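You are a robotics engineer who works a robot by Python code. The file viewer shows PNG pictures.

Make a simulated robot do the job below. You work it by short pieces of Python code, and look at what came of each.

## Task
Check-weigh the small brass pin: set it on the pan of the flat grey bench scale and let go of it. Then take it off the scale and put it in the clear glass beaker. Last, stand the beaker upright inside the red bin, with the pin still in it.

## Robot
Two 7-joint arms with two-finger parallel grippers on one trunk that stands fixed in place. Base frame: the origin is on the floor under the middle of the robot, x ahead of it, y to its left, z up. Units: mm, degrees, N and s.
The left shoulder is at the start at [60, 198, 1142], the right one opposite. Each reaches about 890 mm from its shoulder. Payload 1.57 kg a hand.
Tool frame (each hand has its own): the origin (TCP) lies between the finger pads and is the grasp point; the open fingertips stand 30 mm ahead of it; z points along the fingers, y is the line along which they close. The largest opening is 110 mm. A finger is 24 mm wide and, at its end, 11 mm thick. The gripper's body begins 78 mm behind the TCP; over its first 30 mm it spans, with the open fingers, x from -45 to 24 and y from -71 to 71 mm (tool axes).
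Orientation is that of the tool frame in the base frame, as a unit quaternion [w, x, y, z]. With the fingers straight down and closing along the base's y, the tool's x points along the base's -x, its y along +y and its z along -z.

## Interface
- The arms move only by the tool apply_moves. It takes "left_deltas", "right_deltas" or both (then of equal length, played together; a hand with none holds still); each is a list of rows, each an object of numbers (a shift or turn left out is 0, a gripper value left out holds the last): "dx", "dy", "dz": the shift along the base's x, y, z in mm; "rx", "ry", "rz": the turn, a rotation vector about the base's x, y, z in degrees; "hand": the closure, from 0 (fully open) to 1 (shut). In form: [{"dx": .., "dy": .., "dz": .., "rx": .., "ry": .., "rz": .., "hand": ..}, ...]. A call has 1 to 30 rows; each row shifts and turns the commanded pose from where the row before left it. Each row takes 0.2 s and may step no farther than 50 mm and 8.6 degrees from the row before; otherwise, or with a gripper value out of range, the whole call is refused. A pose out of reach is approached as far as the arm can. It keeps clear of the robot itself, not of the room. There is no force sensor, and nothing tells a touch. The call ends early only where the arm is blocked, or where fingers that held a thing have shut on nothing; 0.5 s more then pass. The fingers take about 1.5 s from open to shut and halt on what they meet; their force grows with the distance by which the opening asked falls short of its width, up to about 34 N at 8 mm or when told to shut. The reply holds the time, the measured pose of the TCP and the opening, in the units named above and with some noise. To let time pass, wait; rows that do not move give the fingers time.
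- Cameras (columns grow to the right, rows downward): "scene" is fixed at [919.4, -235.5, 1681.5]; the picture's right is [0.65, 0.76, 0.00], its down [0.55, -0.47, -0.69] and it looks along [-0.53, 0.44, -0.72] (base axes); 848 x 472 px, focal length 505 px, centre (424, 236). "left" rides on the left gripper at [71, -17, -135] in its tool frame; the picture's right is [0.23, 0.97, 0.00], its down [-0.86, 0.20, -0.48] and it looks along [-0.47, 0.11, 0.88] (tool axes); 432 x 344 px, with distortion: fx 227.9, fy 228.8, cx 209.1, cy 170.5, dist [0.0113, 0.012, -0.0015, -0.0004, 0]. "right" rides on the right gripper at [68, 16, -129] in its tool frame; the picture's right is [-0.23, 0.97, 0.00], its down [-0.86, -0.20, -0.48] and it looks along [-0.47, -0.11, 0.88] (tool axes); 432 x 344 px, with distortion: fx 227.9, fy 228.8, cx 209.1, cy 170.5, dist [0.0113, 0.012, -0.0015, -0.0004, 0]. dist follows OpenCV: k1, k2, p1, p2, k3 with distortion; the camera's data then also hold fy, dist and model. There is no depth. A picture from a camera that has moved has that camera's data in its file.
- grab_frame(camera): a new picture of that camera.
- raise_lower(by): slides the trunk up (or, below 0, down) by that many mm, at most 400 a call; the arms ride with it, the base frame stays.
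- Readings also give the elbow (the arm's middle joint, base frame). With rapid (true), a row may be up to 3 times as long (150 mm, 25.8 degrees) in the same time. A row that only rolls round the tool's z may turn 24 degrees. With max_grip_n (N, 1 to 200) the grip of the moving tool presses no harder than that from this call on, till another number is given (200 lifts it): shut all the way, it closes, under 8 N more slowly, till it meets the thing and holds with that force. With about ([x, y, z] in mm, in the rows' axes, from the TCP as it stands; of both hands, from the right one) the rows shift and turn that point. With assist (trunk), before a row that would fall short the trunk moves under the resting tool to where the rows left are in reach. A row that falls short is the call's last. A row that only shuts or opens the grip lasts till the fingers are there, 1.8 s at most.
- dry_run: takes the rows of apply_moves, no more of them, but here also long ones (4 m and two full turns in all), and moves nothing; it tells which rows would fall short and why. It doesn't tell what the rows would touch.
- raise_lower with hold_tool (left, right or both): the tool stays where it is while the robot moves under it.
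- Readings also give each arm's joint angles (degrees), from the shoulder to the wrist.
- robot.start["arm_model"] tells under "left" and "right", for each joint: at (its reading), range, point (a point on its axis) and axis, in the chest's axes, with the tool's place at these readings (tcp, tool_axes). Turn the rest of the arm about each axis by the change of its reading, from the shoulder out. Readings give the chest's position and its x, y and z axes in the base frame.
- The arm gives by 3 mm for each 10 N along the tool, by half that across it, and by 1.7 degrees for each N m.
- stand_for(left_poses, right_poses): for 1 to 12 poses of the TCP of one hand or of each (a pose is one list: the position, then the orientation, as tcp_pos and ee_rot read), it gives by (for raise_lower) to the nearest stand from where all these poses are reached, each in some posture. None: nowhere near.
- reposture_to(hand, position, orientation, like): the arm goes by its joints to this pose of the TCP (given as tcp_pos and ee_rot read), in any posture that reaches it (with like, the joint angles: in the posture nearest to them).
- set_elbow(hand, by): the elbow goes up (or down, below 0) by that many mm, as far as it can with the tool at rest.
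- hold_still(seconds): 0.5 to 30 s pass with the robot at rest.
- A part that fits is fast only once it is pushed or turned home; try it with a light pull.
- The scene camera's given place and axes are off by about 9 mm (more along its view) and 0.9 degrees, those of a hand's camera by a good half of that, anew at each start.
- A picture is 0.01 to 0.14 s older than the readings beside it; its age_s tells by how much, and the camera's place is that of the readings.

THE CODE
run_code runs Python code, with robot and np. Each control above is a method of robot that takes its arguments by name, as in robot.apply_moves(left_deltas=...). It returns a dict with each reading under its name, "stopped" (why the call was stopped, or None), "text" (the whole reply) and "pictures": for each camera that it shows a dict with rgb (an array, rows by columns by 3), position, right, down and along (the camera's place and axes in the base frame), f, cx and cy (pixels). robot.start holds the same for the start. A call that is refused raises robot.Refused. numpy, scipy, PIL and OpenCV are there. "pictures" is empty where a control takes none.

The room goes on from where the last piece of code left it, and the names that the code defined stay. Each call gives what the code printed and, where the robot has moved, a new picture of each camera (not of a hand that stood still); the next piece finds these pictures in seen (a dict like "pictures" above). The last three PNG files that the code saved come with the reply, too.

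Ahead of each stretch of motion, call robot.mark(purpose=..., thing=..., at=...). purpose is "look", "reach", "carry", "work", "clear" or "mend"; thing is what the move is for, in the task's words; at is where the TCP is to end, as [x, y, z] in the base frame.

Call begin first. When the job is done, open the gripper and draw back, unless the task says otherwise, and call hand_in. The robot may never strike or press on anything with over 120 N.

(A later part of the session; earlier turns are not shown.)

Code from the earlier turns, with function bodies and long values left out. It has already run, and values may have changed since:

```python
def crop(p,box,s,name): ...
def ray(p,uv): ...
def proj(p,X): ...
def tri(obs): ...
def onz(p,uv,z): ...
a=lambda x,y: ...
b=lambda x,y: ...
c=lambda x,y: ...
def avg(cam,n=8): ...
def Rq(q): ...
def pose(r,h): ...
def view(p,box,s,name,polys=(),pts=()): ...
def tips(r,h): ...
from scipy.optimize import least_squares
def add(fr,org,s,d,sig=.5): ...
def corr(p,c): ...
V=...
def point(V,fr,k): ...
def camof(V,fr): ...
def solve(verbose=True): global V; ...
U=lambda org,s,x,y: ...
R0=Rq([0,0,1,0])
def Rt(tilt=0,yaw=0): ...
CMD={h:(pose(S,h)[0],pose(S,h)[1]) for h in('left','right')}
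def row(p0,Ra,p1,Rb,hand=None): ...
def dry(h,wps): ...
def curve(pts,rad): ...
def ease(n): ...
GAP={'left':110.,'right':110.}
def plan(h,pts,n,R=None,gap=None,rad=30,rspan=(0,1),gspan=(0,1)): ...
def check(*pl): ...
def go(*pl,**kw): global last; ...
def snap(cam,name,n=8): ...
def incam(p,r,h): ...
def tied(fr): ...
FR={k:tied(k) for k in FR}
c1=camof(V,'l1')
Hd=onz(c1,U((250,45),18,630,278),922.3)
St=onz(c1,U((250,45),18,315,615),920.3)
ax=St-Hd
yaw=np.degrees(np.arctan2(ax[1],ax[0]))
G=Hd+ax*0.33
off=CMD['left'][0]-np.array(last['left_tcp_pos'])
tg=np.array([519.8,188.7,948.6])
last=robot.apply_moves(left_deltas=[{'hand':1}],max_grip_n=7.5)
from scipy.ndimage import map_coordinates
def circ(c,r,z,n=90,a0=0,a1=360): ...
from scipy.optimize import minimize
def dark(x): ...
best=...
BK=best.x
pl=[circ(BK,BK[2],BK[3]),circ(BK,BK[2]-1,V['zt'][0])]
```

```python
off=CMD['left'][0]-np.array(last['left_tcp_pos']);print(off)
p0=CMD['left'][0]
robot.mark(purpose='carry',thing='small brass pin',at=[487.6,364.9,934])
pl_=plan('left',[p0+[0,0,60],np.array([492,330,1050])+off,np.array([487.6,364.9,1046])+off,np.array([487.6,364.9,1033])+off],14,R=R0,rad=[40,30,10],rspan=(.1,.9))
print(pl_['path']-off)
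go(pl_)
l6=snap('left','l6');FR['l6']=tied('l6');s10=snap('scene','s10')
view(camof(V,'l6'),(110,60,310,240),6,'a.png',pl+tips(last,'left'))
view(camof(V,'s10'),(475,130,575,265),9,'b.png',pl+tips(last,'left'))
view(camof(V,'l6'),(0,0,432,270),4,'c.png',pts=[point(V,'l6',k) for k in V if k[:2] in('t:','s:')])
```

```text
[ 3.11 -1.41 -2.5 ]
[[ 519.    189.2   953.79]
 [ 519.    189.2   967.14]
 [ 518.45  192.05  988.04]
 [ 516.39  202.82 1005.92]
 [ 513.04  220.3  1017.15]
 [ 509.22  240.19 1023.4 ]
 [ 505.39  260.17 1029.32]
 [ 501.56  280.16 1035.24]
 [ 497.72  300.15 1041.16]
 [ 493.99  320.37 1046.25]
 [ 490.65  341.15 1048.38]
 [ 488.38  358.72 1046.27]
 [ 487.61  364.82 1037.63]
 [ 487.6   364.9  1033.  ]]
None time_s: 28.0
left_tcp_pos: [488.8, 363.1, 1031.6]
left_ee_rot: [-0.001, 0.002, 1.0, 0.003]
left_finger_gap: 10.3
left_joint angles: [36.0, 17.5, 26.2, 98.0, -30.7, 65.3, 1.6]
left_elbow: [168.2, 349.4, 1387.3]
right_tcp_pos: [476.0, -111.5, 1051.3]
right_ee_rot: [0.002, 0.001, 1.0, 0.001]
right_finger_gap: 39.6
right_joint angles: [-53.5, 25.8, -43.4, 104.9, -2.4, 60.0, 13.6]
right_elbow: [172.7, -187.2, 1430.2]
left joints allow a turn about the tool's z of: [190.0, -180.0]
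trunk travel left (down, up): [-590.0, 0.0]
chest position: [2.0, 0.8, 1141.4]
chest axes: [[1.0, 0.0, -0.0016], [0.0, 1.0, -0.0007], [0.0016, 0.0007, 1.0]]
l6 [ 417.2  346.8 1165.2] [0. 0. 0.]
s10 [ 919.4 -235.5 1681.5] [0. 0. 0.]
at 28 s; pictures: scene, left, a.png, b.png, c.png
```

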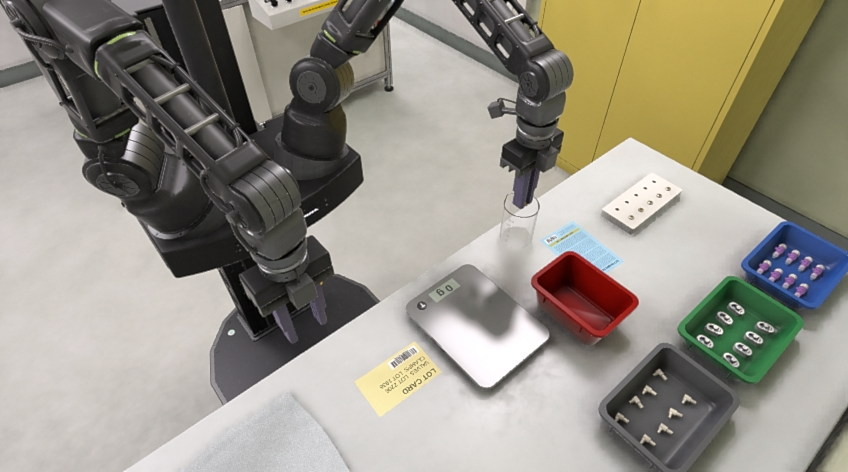

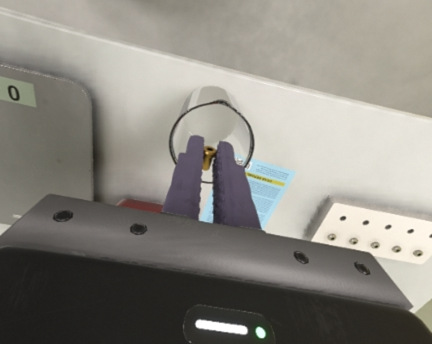

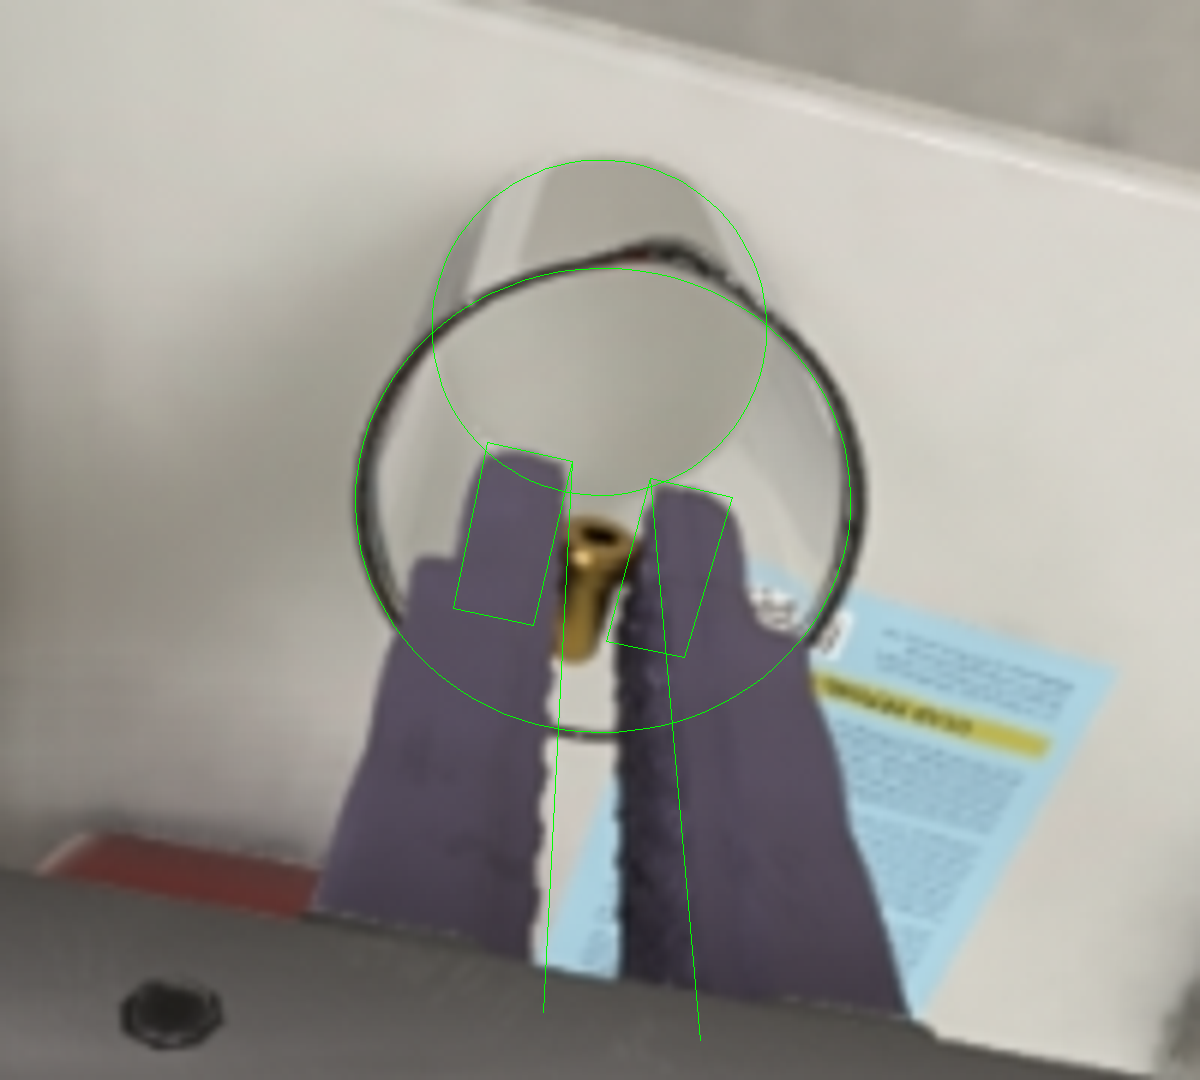

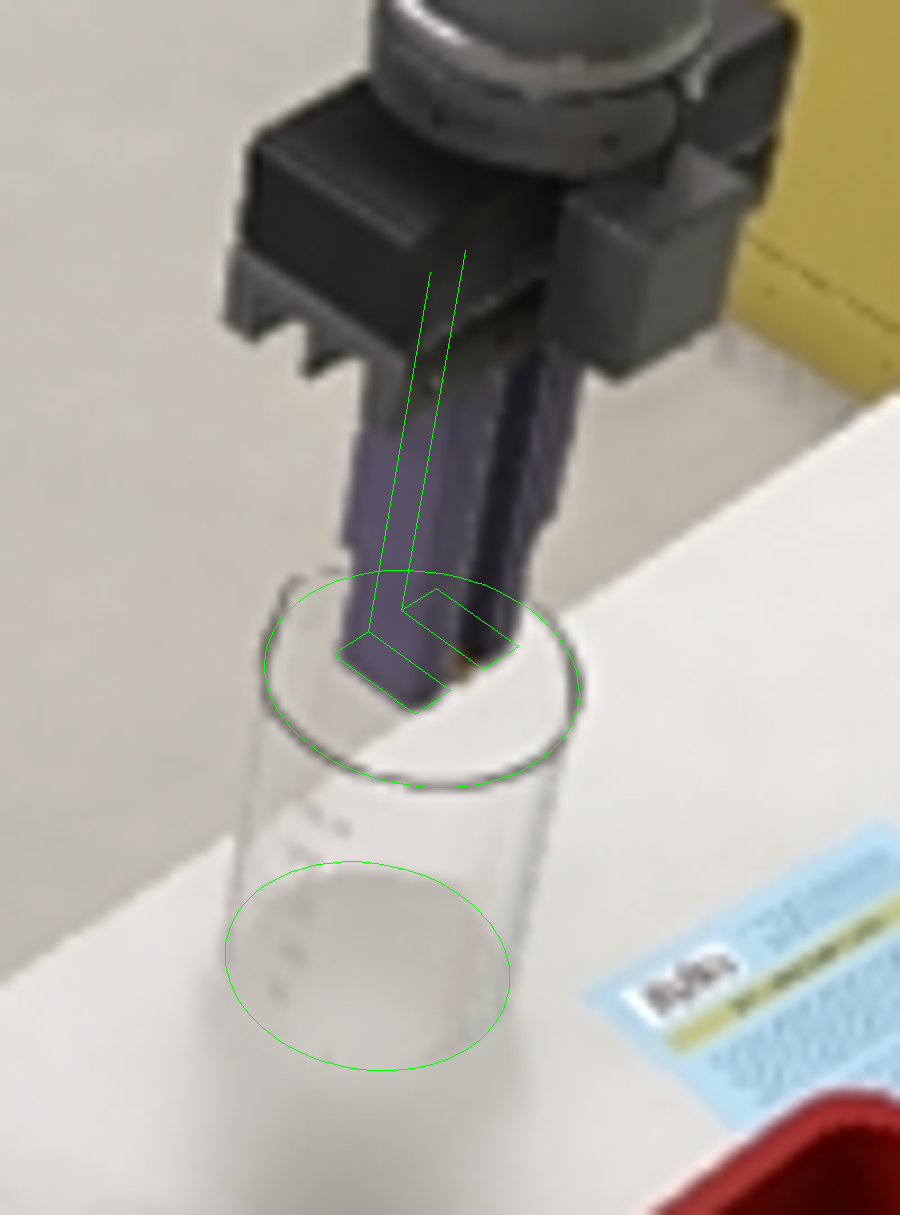

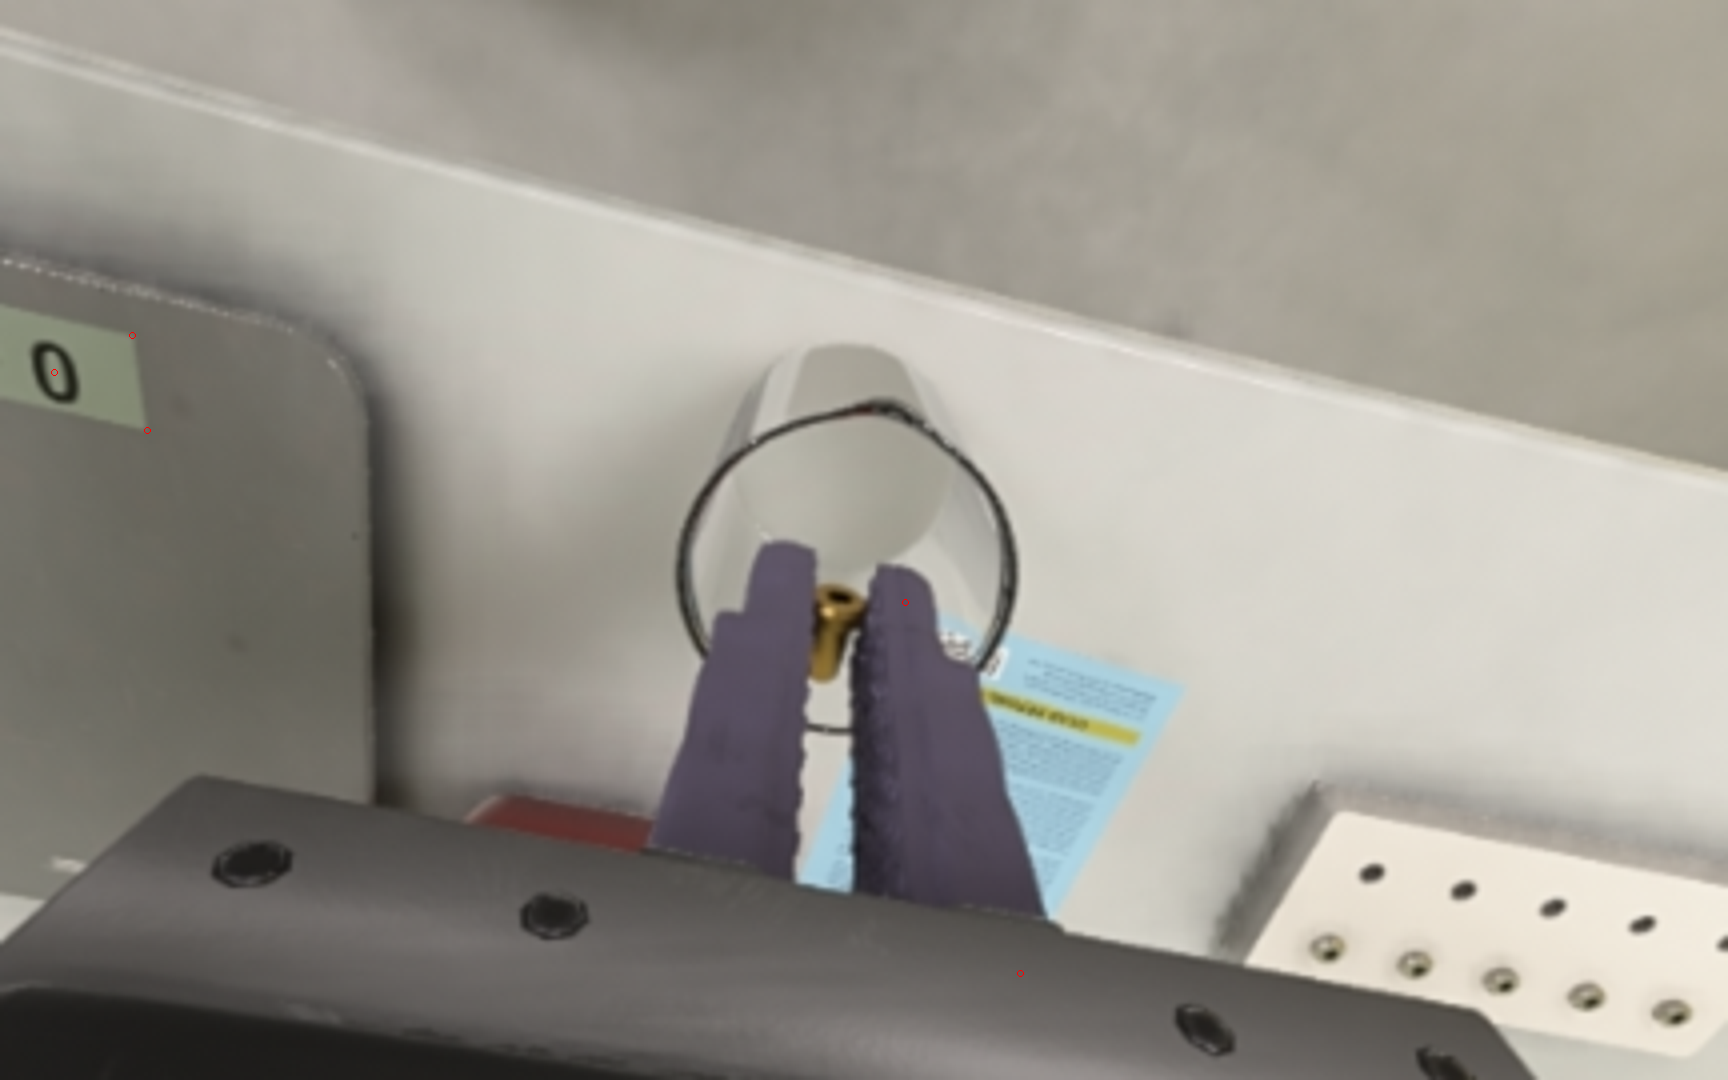

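```python
c6=camof(V,'l6');T,R=pose(last,'left')
def ontool(c,uv,x):
    o,d=ray(c,uv);o=R.T@(o-T);d=R.T@d;return o+d*(x-o[0])/d[0]
for q in [(415,560),(395,640),(370,740),(345,815),(318,895),(805,645),(830,740),(850,830),(880,920),(912,1015)]: print(ontool(c6,U((110,60),6,*q),11.5))
def dark2(x,frs):
    s=0
    for fr,(a0,a1) in frs:
        c=camof(V,fr);uv=proj(c,circ(x[:2],x[2],x[3] if len(x)>3 else 992,int(abs(a1-a0)),a0,a1));g=c['rgb'].astype(float).mean(2)
        s+=map_coordinates(g,[uv[:,1],uv[:,0]],order=1).sum()
    return s
x0=np.array([488,366,34.2])
o=minimize(dark2,x0,args=([('l6',(-150,-60)),('l6',(70,150)),('l6',(-3,8))],),method='Nelder-Mead',options={'initial_simplex':x0+np.r_[np.zeros((1,3)),np.eye(3)]});print(o.x,T)
```

```text
[ 11.5  -20.82  -7.44]
[ 11.5  -20.56 -24.97]
[ 11.5  -20.3  -42.14]
[ 11.5  -20.58 -52.67]
[ 11.5  -20.85 -62.11]
[11.5  20.85 -7.83]
[ 11.5   20.68 -26.87]
[ 11.5   20.2  -41.35]
[ 11.5   20.65 -52.95]
[ 11.5   21.07 -63.15]
[487.41 365.84  34.19] [ 488.8  363.1 1031.6]
at 28 s; pictures: none, as the robot has not moved
```

```python
off=CMD['left'][0]-np.array(last['left_tcp_pos']);print(off)
BC=np.array([487.4,365.7])
robot.mark(purpose='carry',thing='small brass pin',at=[487.4,365.7,934])
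go(plan('left',[np.r_[BC,1015]+off,np.r_[BC,934.3]+off],11,rad=8))
l7=snap('left','l7');FR['l7']=tied('l7');s11=snap('scene','s11')
pl=[circ(BC,34.2,992),circ(BC,33,898.5)]
view(camof(V,'l7'),(90,60,330,260),6,'a.png',pl)
view(camof(V,'s11'),(475,160,575,265),10,'b.png',pl+tips(last,'left'))
```

```text
[ 1.91  0.39 -1.1 ]
None time_s: 31.1
left_tcp_pos: [487.9, 366.8, 935.1]
left_ee_rot: [0.002, 0.002, 1.0, 0.0]
left_finger_gap: 10.3
left_joint angles: [38.3, 26.0, 23.9, 102.7, -37.7, 53.1, 5.8]
left_elbow: [195.6, 371.0, 1356.3]
right_tcp_pos: [476.1, -111.5, 1051.2]
right_ee_rot: [0.002, 0.001, 1.0, 0.001]
right_finger_gap: 39.6
right_joint angles: [-53.5, 25.8, -43.4, 104.9, -2.4, 60.0, 13.6]
right_elbow: [172.7, -187.2, 1430.2]
left joints allow a turn about the tool's z of: [190.0, -240.0]
trunk travel left (down, up): [-590.0, 0.0]
chest position: [2.0, 0.8, 1141.6]
chest axes: [[1.0, 0.0, -0.0017], [0.0, 1.0, -0.0008], [0.0017, 0.0008, 1.0]]
l7 [ 414.5  351.3 1070.6] [0. 0. 0.]
s11 [ 919.4 -235.5 1681.5] [0. 0. 0.]
at 31 s; pictures: scene, left, a.png, b.png
```

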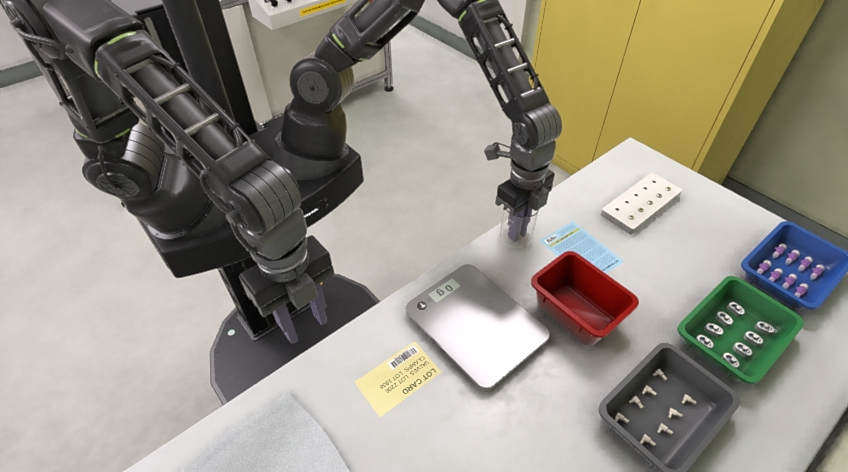

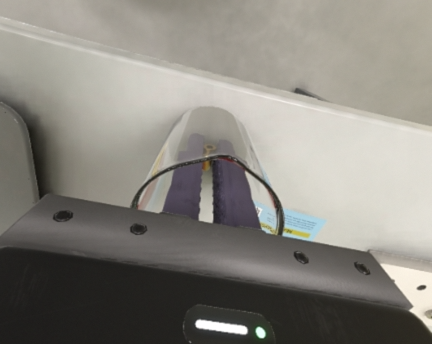

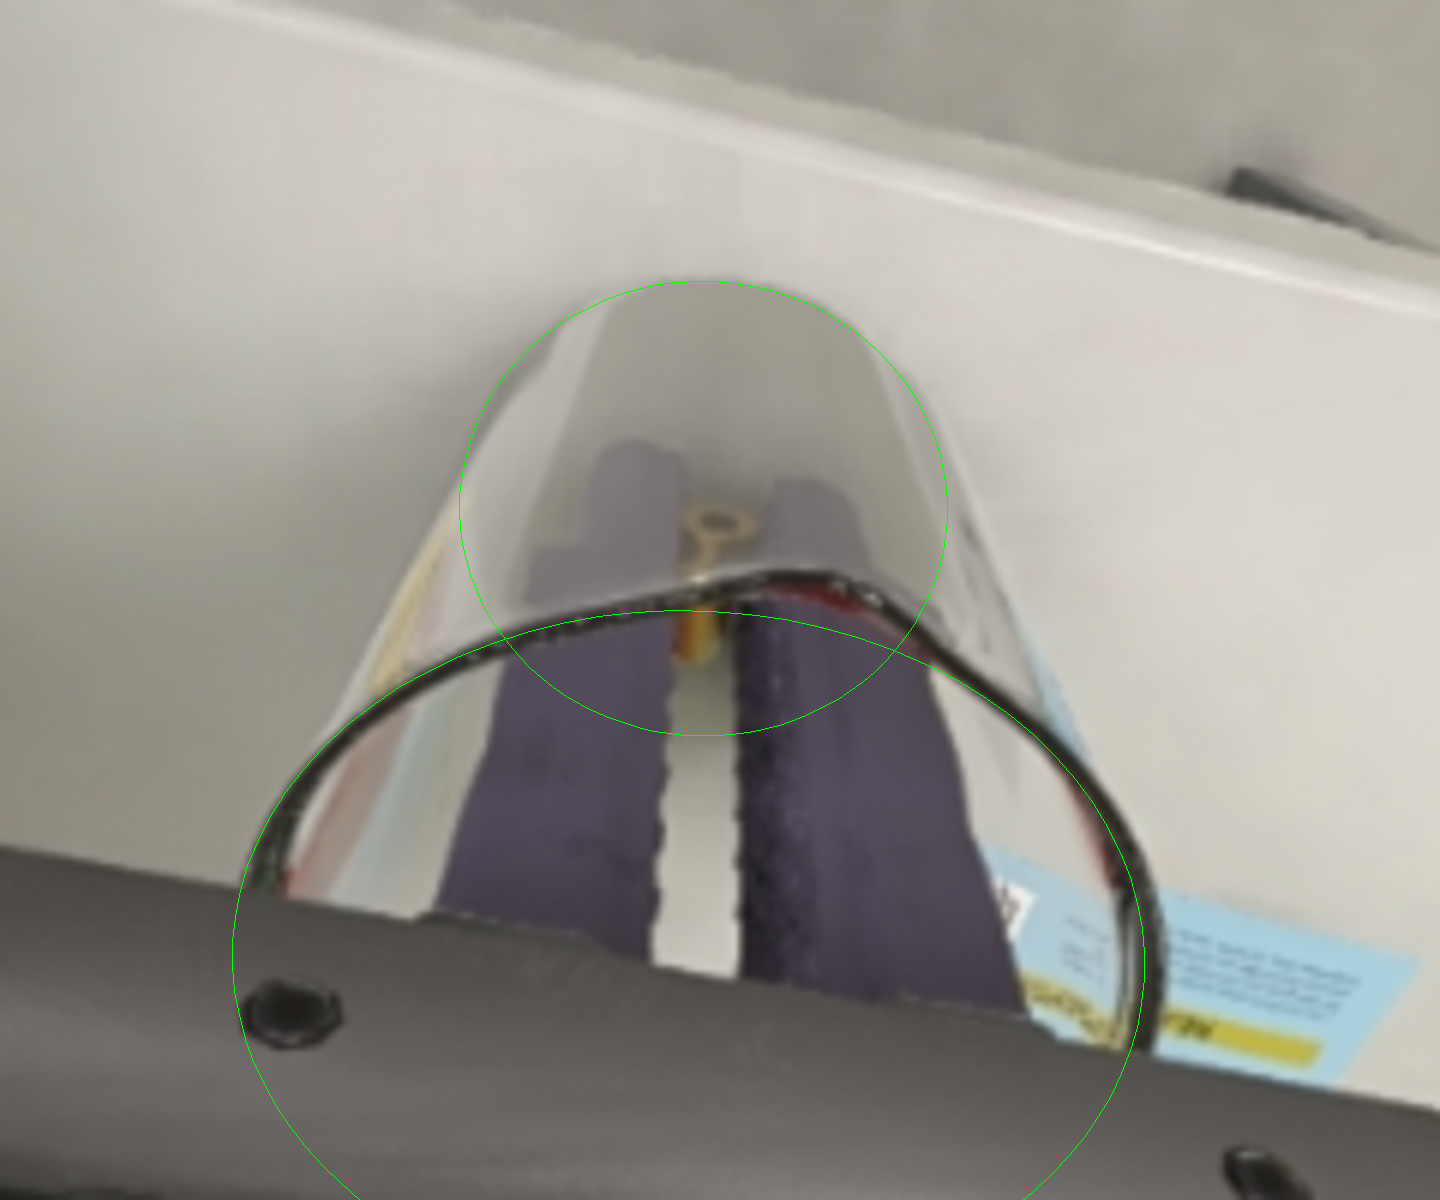

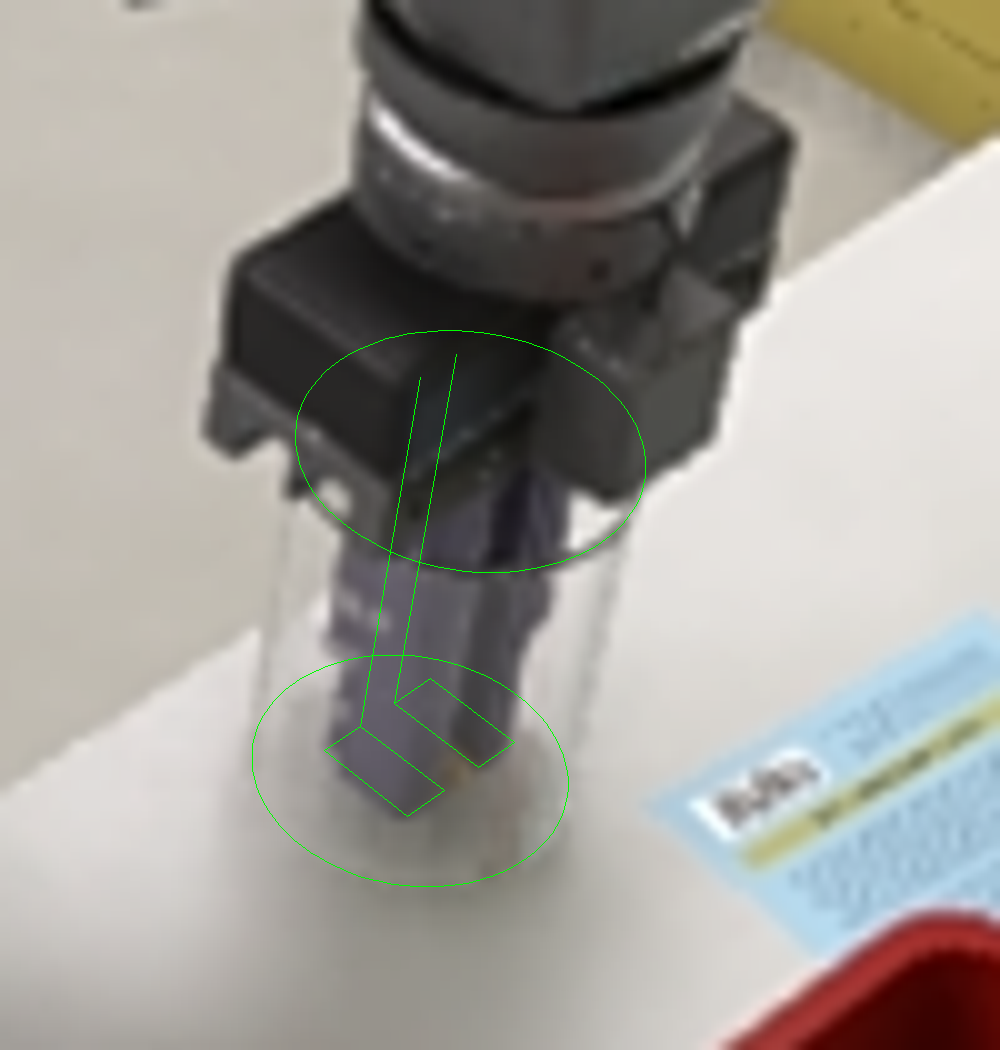

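```python
robot.mark(purpose='clear',thing='small brass pin',at=[487.6,366,935])
last=robot.apply_moves(left_deltas=[{'hand':1-17/110}]);print(last['stopped'],last['text']);GAP['left']=17
l8=snap('left','l8');FR['l8']=tied('l8');s12=snap('scene','s12')
def rrect(cx,cy,a,b,r,z,yaw=0,n=12):
    P_=[]
    for k,(sx,sy) in enumerate([(1,1),(-1,1),(-1,-1),(1,-1)]):
        t=np.radians(np.linspace(90*k,90*k+90,n));P_.append(np.c_[sx*(a-r)+r*np.cos(t),sy*(b-r)+r*np.sin(t)])
    P_=np.vstack(P_);P_=np.vstack([P_,P_[:1]])
    s=np.r_[0,np.cumsum(np.linalg.norm(np.diff(P_,axis=0),axis=1))];u=np.linspace(0,s[-1],300)
    P_=np.c_[np.interp(u,s,P_[:,0]),np.interp(u,s,P_[:,1])]
    c_,s_=np.cos(np.radians(yaw)),np.sin(np.radians(yaw))
    return np.c_[P_@np.array([[c_,s_],[-s_,c_]])+[cx,cy],np.full(len(P_),z)]
def sdf(p,cx,cy,a,b,r,yaw):
    c_,s_=np.cos(np.radians(yaw)),np.sin(np.radians(yaw));q=np.abs(np.array([[c_,s_],[-s_,c_]])@(p[:2]-[cx,cy]))-[a-r,b-r]
    return np.linalg.norm(np.maximum(q,0))+min(q.max(),0)-r
E=[('s0',U((520,240),8,*q)) for q in [(140,322),(160,288),(260,212),(360,135),(402,120),(445,138),(650,285),(880,450),(905,490),(890,522),(780,620),(675,712),(638,726),(595,710),(400,553),(165,362)]]
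E+=[('l1',U((0,0),4,*q)) for q in [(1255,950),(1285,895),(1345,869),(1420,878),(1550,905),(1680,932),(1712,965)]]
def rs(x): return [sdf(onz(camof(V,f),uv,x[6]),*x[:6]) for f,uv in E]
o=least_squares(rs,[690,310,72,50,15,0,967]);BIN=o.x;print(BIN,o.fun)
pb=[rrect(*BIN[:5],BIN[6],BIN[5]),rrect(BIN[0],BIN[1],BIN[2]+9,BIN[3]+9,BIN[4]+9,BIN[6],BIN[5]),rrect(BIN[0],BIN[1],BIN[2]-8,BIN[3]-8,10,901,BIN[5])]
view(camof(V,'s12'),(520,240,650,355),8,'a.png',pb)
view(camof(V,'l1'),(270,170,432,300),7,'b.png',pb)
view(camof(V,'l8'),(130,90,290,220),7,'c.png')
```

```text
None time_s: 31.9
left_tcp_pos: [487.6, 366.7, 935.0]
left_ee_rot: [0.002, 0.002, 1.0, -0.001]
left_finger_gap: 16.6
left_joint angles: [38.3, 26.0, 23.9, 102.7, -37.6, 53.2, 5.7]
left_elbow: [195.6, 371.0, 1356.3]
right_tcp_pos: [476.0, -111.5, 1051.2]
right_ee_rot: [0.002, 0.001, 1.0, 0.001]
right_finger_gap: 39.6
right_joint angles: [-53.5, 25.8, -43.4, 104.9, -2.4, 60.0, 13.6]
right_elbow: [172.7, -187.2, 1430.2]
left joints allow a turn about the tool's z of: [190.0, -240.0]
trunk travel left (down, up): [-590.0, 0.0]
chest position: [2.0, 0.8, 1141.6]
chest axes: [[1.0, 0.0, -0.0017], [0.0, 1.0, -0.0008], [0.0017, 0.0008, 1.0]]
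l8 [ 414.2  351.3 1070.6] [0. 0. 0.]
s12 [ 919.4 -235.5 1681.5] [0. 0. 0.]
[689.67 310.36  70.94  50.03  11.98   0.35 968.22] [-0.81  0.27  0.06  0.04 -0.33 -0.94 -0.37  0.2   0.14  0.45  0.05 -0.54
 -0.09 -0.14 -0.3  -0.86  0.57  1.37 -0.17  0.5   0.02 -0.43  1.33]
at 32 s; pictures: scene, left, a.png, b.png, c.png
```

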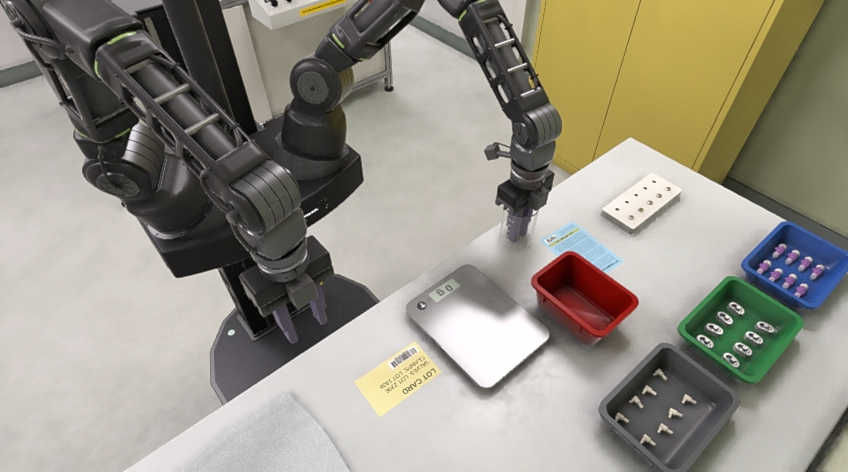

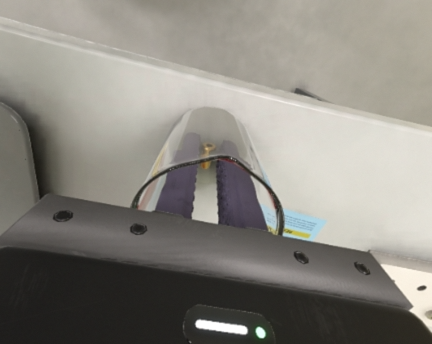

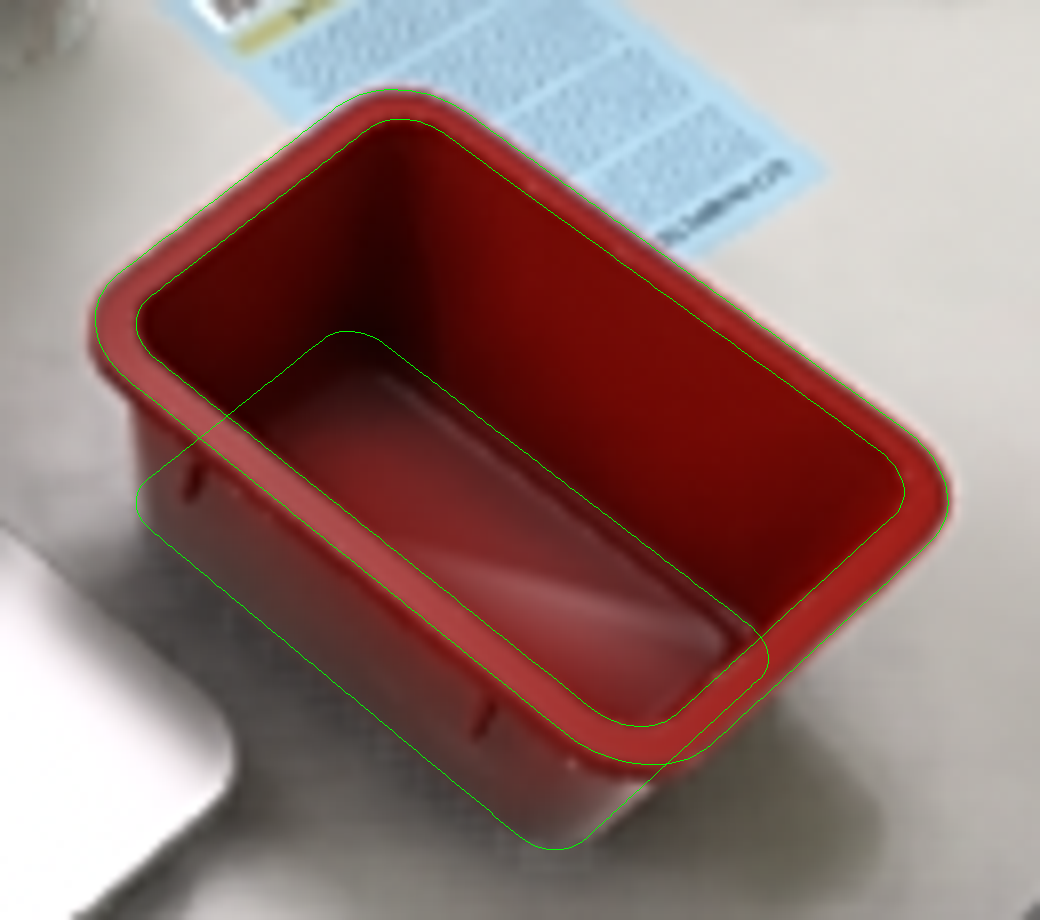

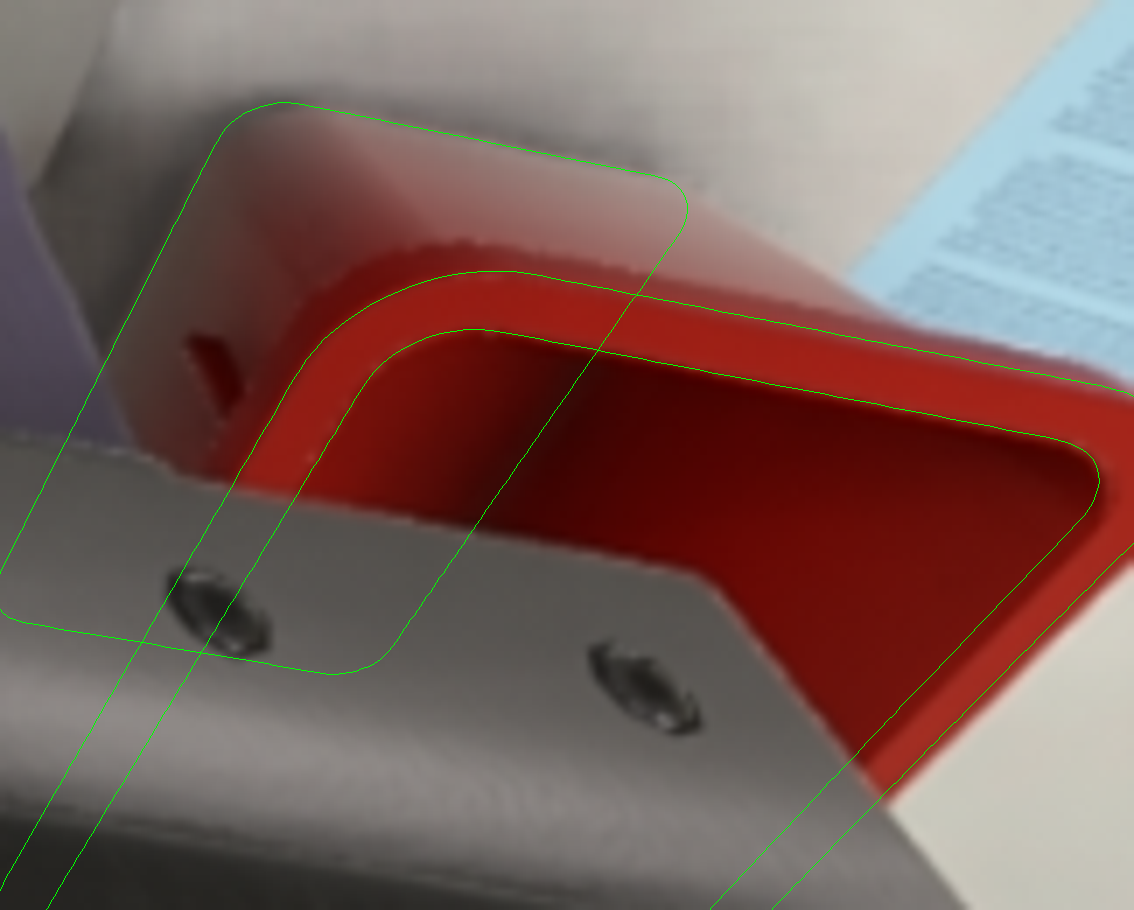

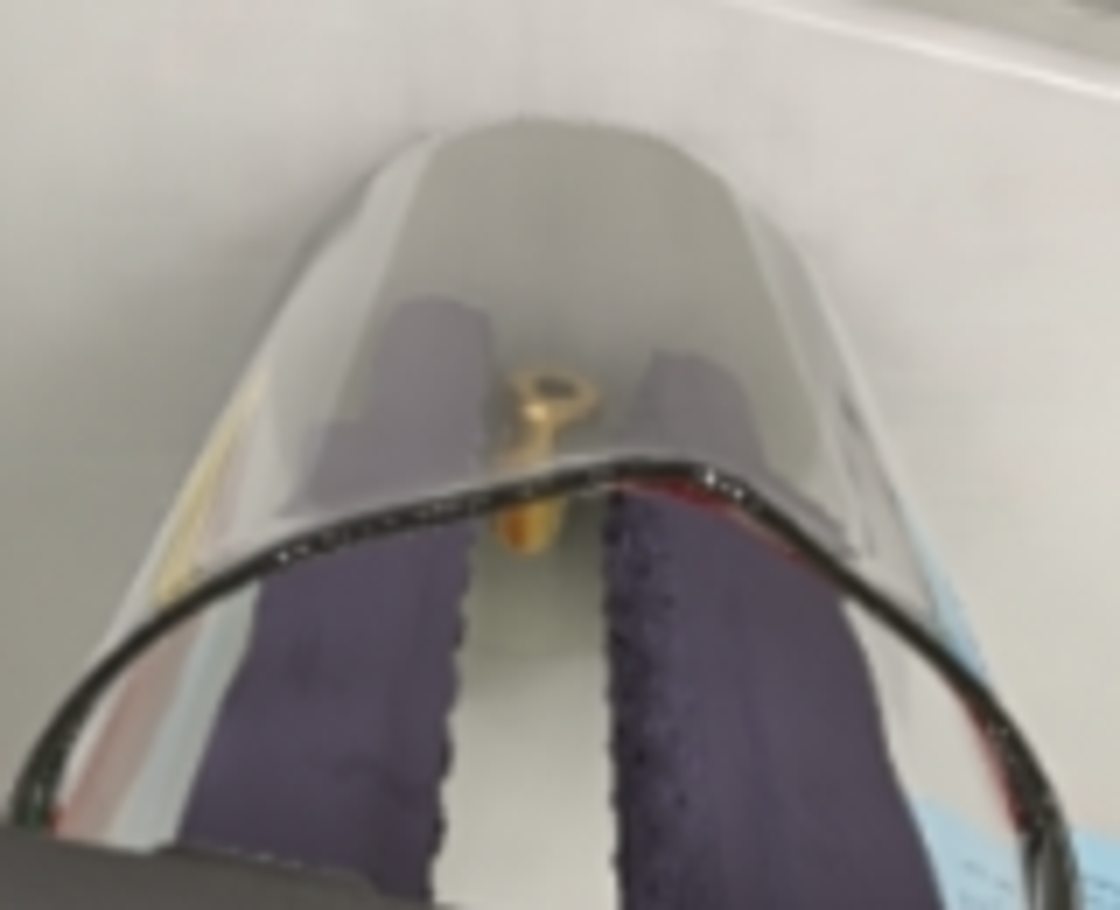

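```python
p0=CMD['left'][0]
robot.mark(purpose='clear',thing='small brass pin',at=[487.5,366,1034])
r=go(plan('left',[p0+[0,0,100]],10))
if r is not None and r['stopped'] is None and r['left_tcp_pos'][2]>1030:
    off=CMD['left'][0]-np.array(last['left_tcp_pos']);print(off)
    BC=np.array([487.4,366.2])
    GB=np.array([479.4,366.2,1002.2])
    robot.mark(purpose='reach',thing='clear glass beaker',at=GB.tolist())
    go(plan('left',[GB+[-2,0,31]+off],6,R=Rt(25),gap=92,gspan=(0,.5)),max_grip_n=15)
    l9=snap('left','l9');FR['l9']=tied('l9');s13=snap('scene','s13')
    pl=[circ(BC,34.2,992),circ(BC,33,898.5)]
    view(camof(V,'l9'),(110,90,320,250),6,'a.png',pl+tips(last,'left'))
    view(camof(V,'s13'),(470,150,570,265),10,'b.png',pl+tips(last,'left'))
```

```text
None time_s: 34.3
left_tcp_pos: [486.7, 366.2, 1035.2]
left_ee_rot: [0.002, 0.002, 1.0, -0.001]
left_finger_gap: 16.6
left_joint angles: [37.1, 17.1, 26.8, 97.8, -30.1, 65.5, 0.5]
left_elbow: [167.0, 351.8, 1385.9]
right_tcp_pos: [476.0, -111.5, 1051.2]
right_ee_rot: [0.002, 0.001, 1.0, 0.001]
right_finger_gap: 39.6
right_joint angles: [-53.4, 25.8, -43.4, 104.9, -2.4, 60.0, 13.6]
right_elbow: [172.7, -187.2, 1430.2]
left joints allow a turn about the tool's z of: [190.0, -180.0]
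trunk travel left (down, up): [-590.0, 0.0]
chest position: [1.9, 0.8, 1141.6]
chest axes: [[1.0, 0.0, -0.0016], [0.0, 1.0, -0.0008], [0.0016, 0.0008, 1.0]]
[ 2.61 -0.11 -2.  ]
None time_s: 35.8
left_tcp_pos: [477.3, 366.4, 1034.4]
left_ee_rot: [0.215, 0.002, 0.977, 0.003]
left_finger_gap: 91.8
left_joint angles: [45.6, -1.2, 24.9, 122.6, -16.9, 28.8, -12.5]
left_elbow: [88.7, 313.4, 1431.3]
right_tcp_pos: [476.0, -111.6, 1051.3]
right_ee_rot: [0.002, 0.001, 1.0, 0.001]
right_finger_gap: 39.6
right_joint angles: [-53.4, 25.9, -43.3, 104.8, -2.4, 60.0, 13.6]
right_elbow: [175.5, -183.6, 1430.3]
left joints allow a turn about the tool's z of: [160.0, -180.0]
trunk travel left (down, up): [-590.0, 0.0]
chest position: [1.5, 0.6, 1141.6]
chest axes: [[1.0, 0.0, -0.0012], [0.0, 1.0, -0.0006], [0.0012, 0.0006, 1.0]]
l9 [ 353.7  349.6 1127.2] [0. 0. 0.]
s13 [ 919.4 -235.5 1681.5] [0. 0. 0.]
at 36 s; pictures: scene, left, a.png, b.png
```

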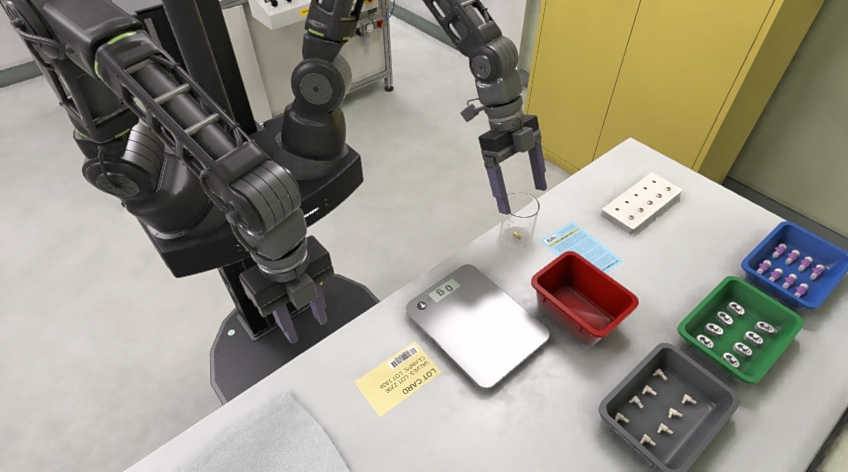

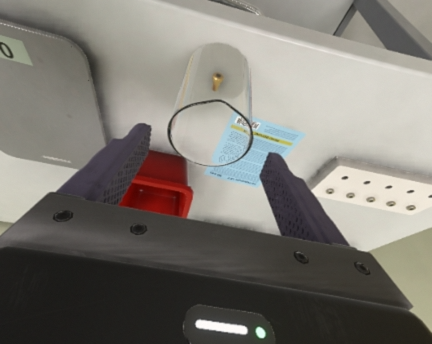

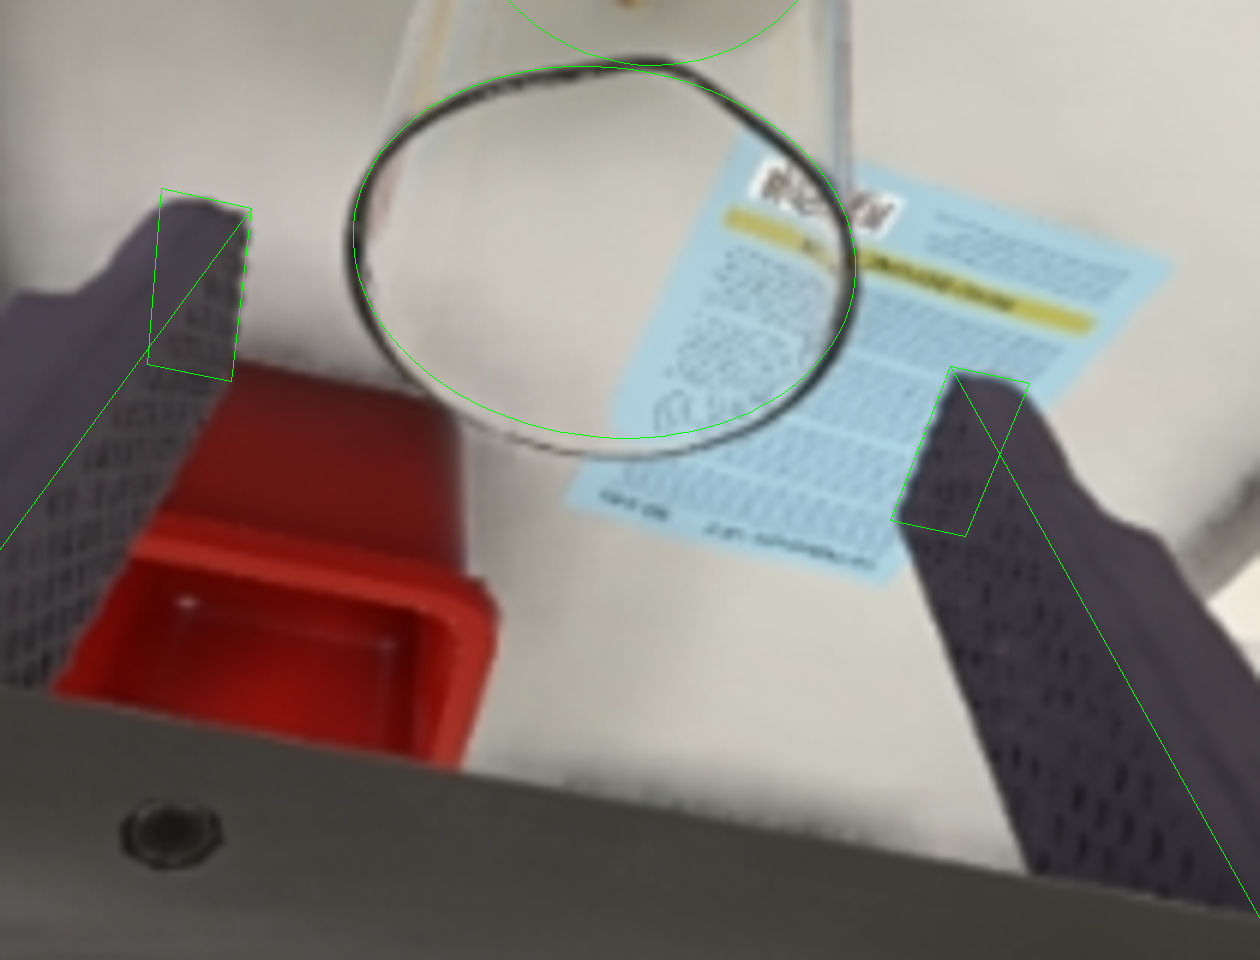

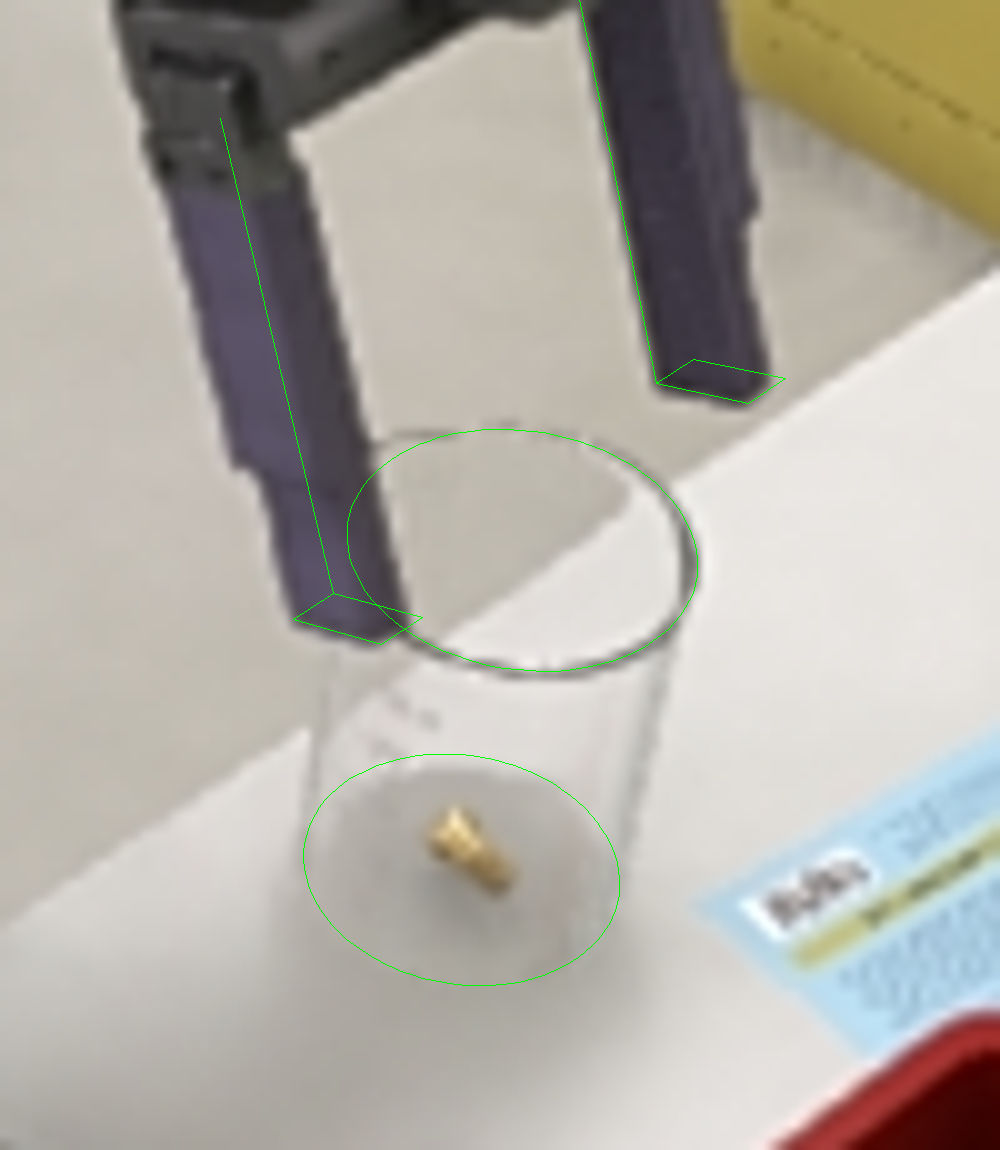

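```python
GB=np.array([480.5,366.0,1002.2])
robot.mark(purpose='reach',thing='clear glass beaker',at=GB.tolist())
go(plan('left',[GB+off],5,gap=84))
l10=snap('left','l10');FR['l10']=tied('l10');s14=snap('scene','s14')
view(camof(V,'l10'),(100,30,320,250),5,'a.png',pl+tips(last,'left')+pb,pts=[point(V,'l10',k) for k in V if k[:2] in('t:','s:')])
view(camof(V,'s14'),(470,150,570,265),10,'b.png',pl+tips(last,'left'))
```

```text
None time_s: 37.1
left_tcp_pos: [482.9, 365.9, 1002.1]
left_ee_rot: [0.216, 0.0, 0.976, -0.001]
left_finger_gap: 84.9
left_joint angles: [45.4, 3.3, 23.8, 123.6, -21.8, 24.0, -8.9]
left_elbow: [104.8, 328.2, 1420.1]
right_tcp_pos: [476.0, -111.6, 1051.3]
right_ee_rot: [0.002, 0.001, 1.0, 0.001]
right_finger_gap: 39.6
right_joint angles: [-53.4, 25.8, -43.4, 104.8, -2.4, 60.0, 13.6]
right_elbow: [175.5, -183.6, 1430.3]
left joints allow a turn about the tool's z of: [200.0, -180.0]
trunk travel left (down, up): [-590.0, 0.0]
chest position: [1.6, 0.7, 1141.6]
chest axes: [[1.0, 0.0, -0.0014], [0.0, 1.0, -0.0007], [0.0014, 0.0007, 1.0]]
l10 [ 358.4  350.7 1095.4] [0. 0. 0.]
s14 [ 919.4 -235.5 1681.5] [0. 0. 0.]
at 37 s; pictures: scene, left, a.png, b.png
```

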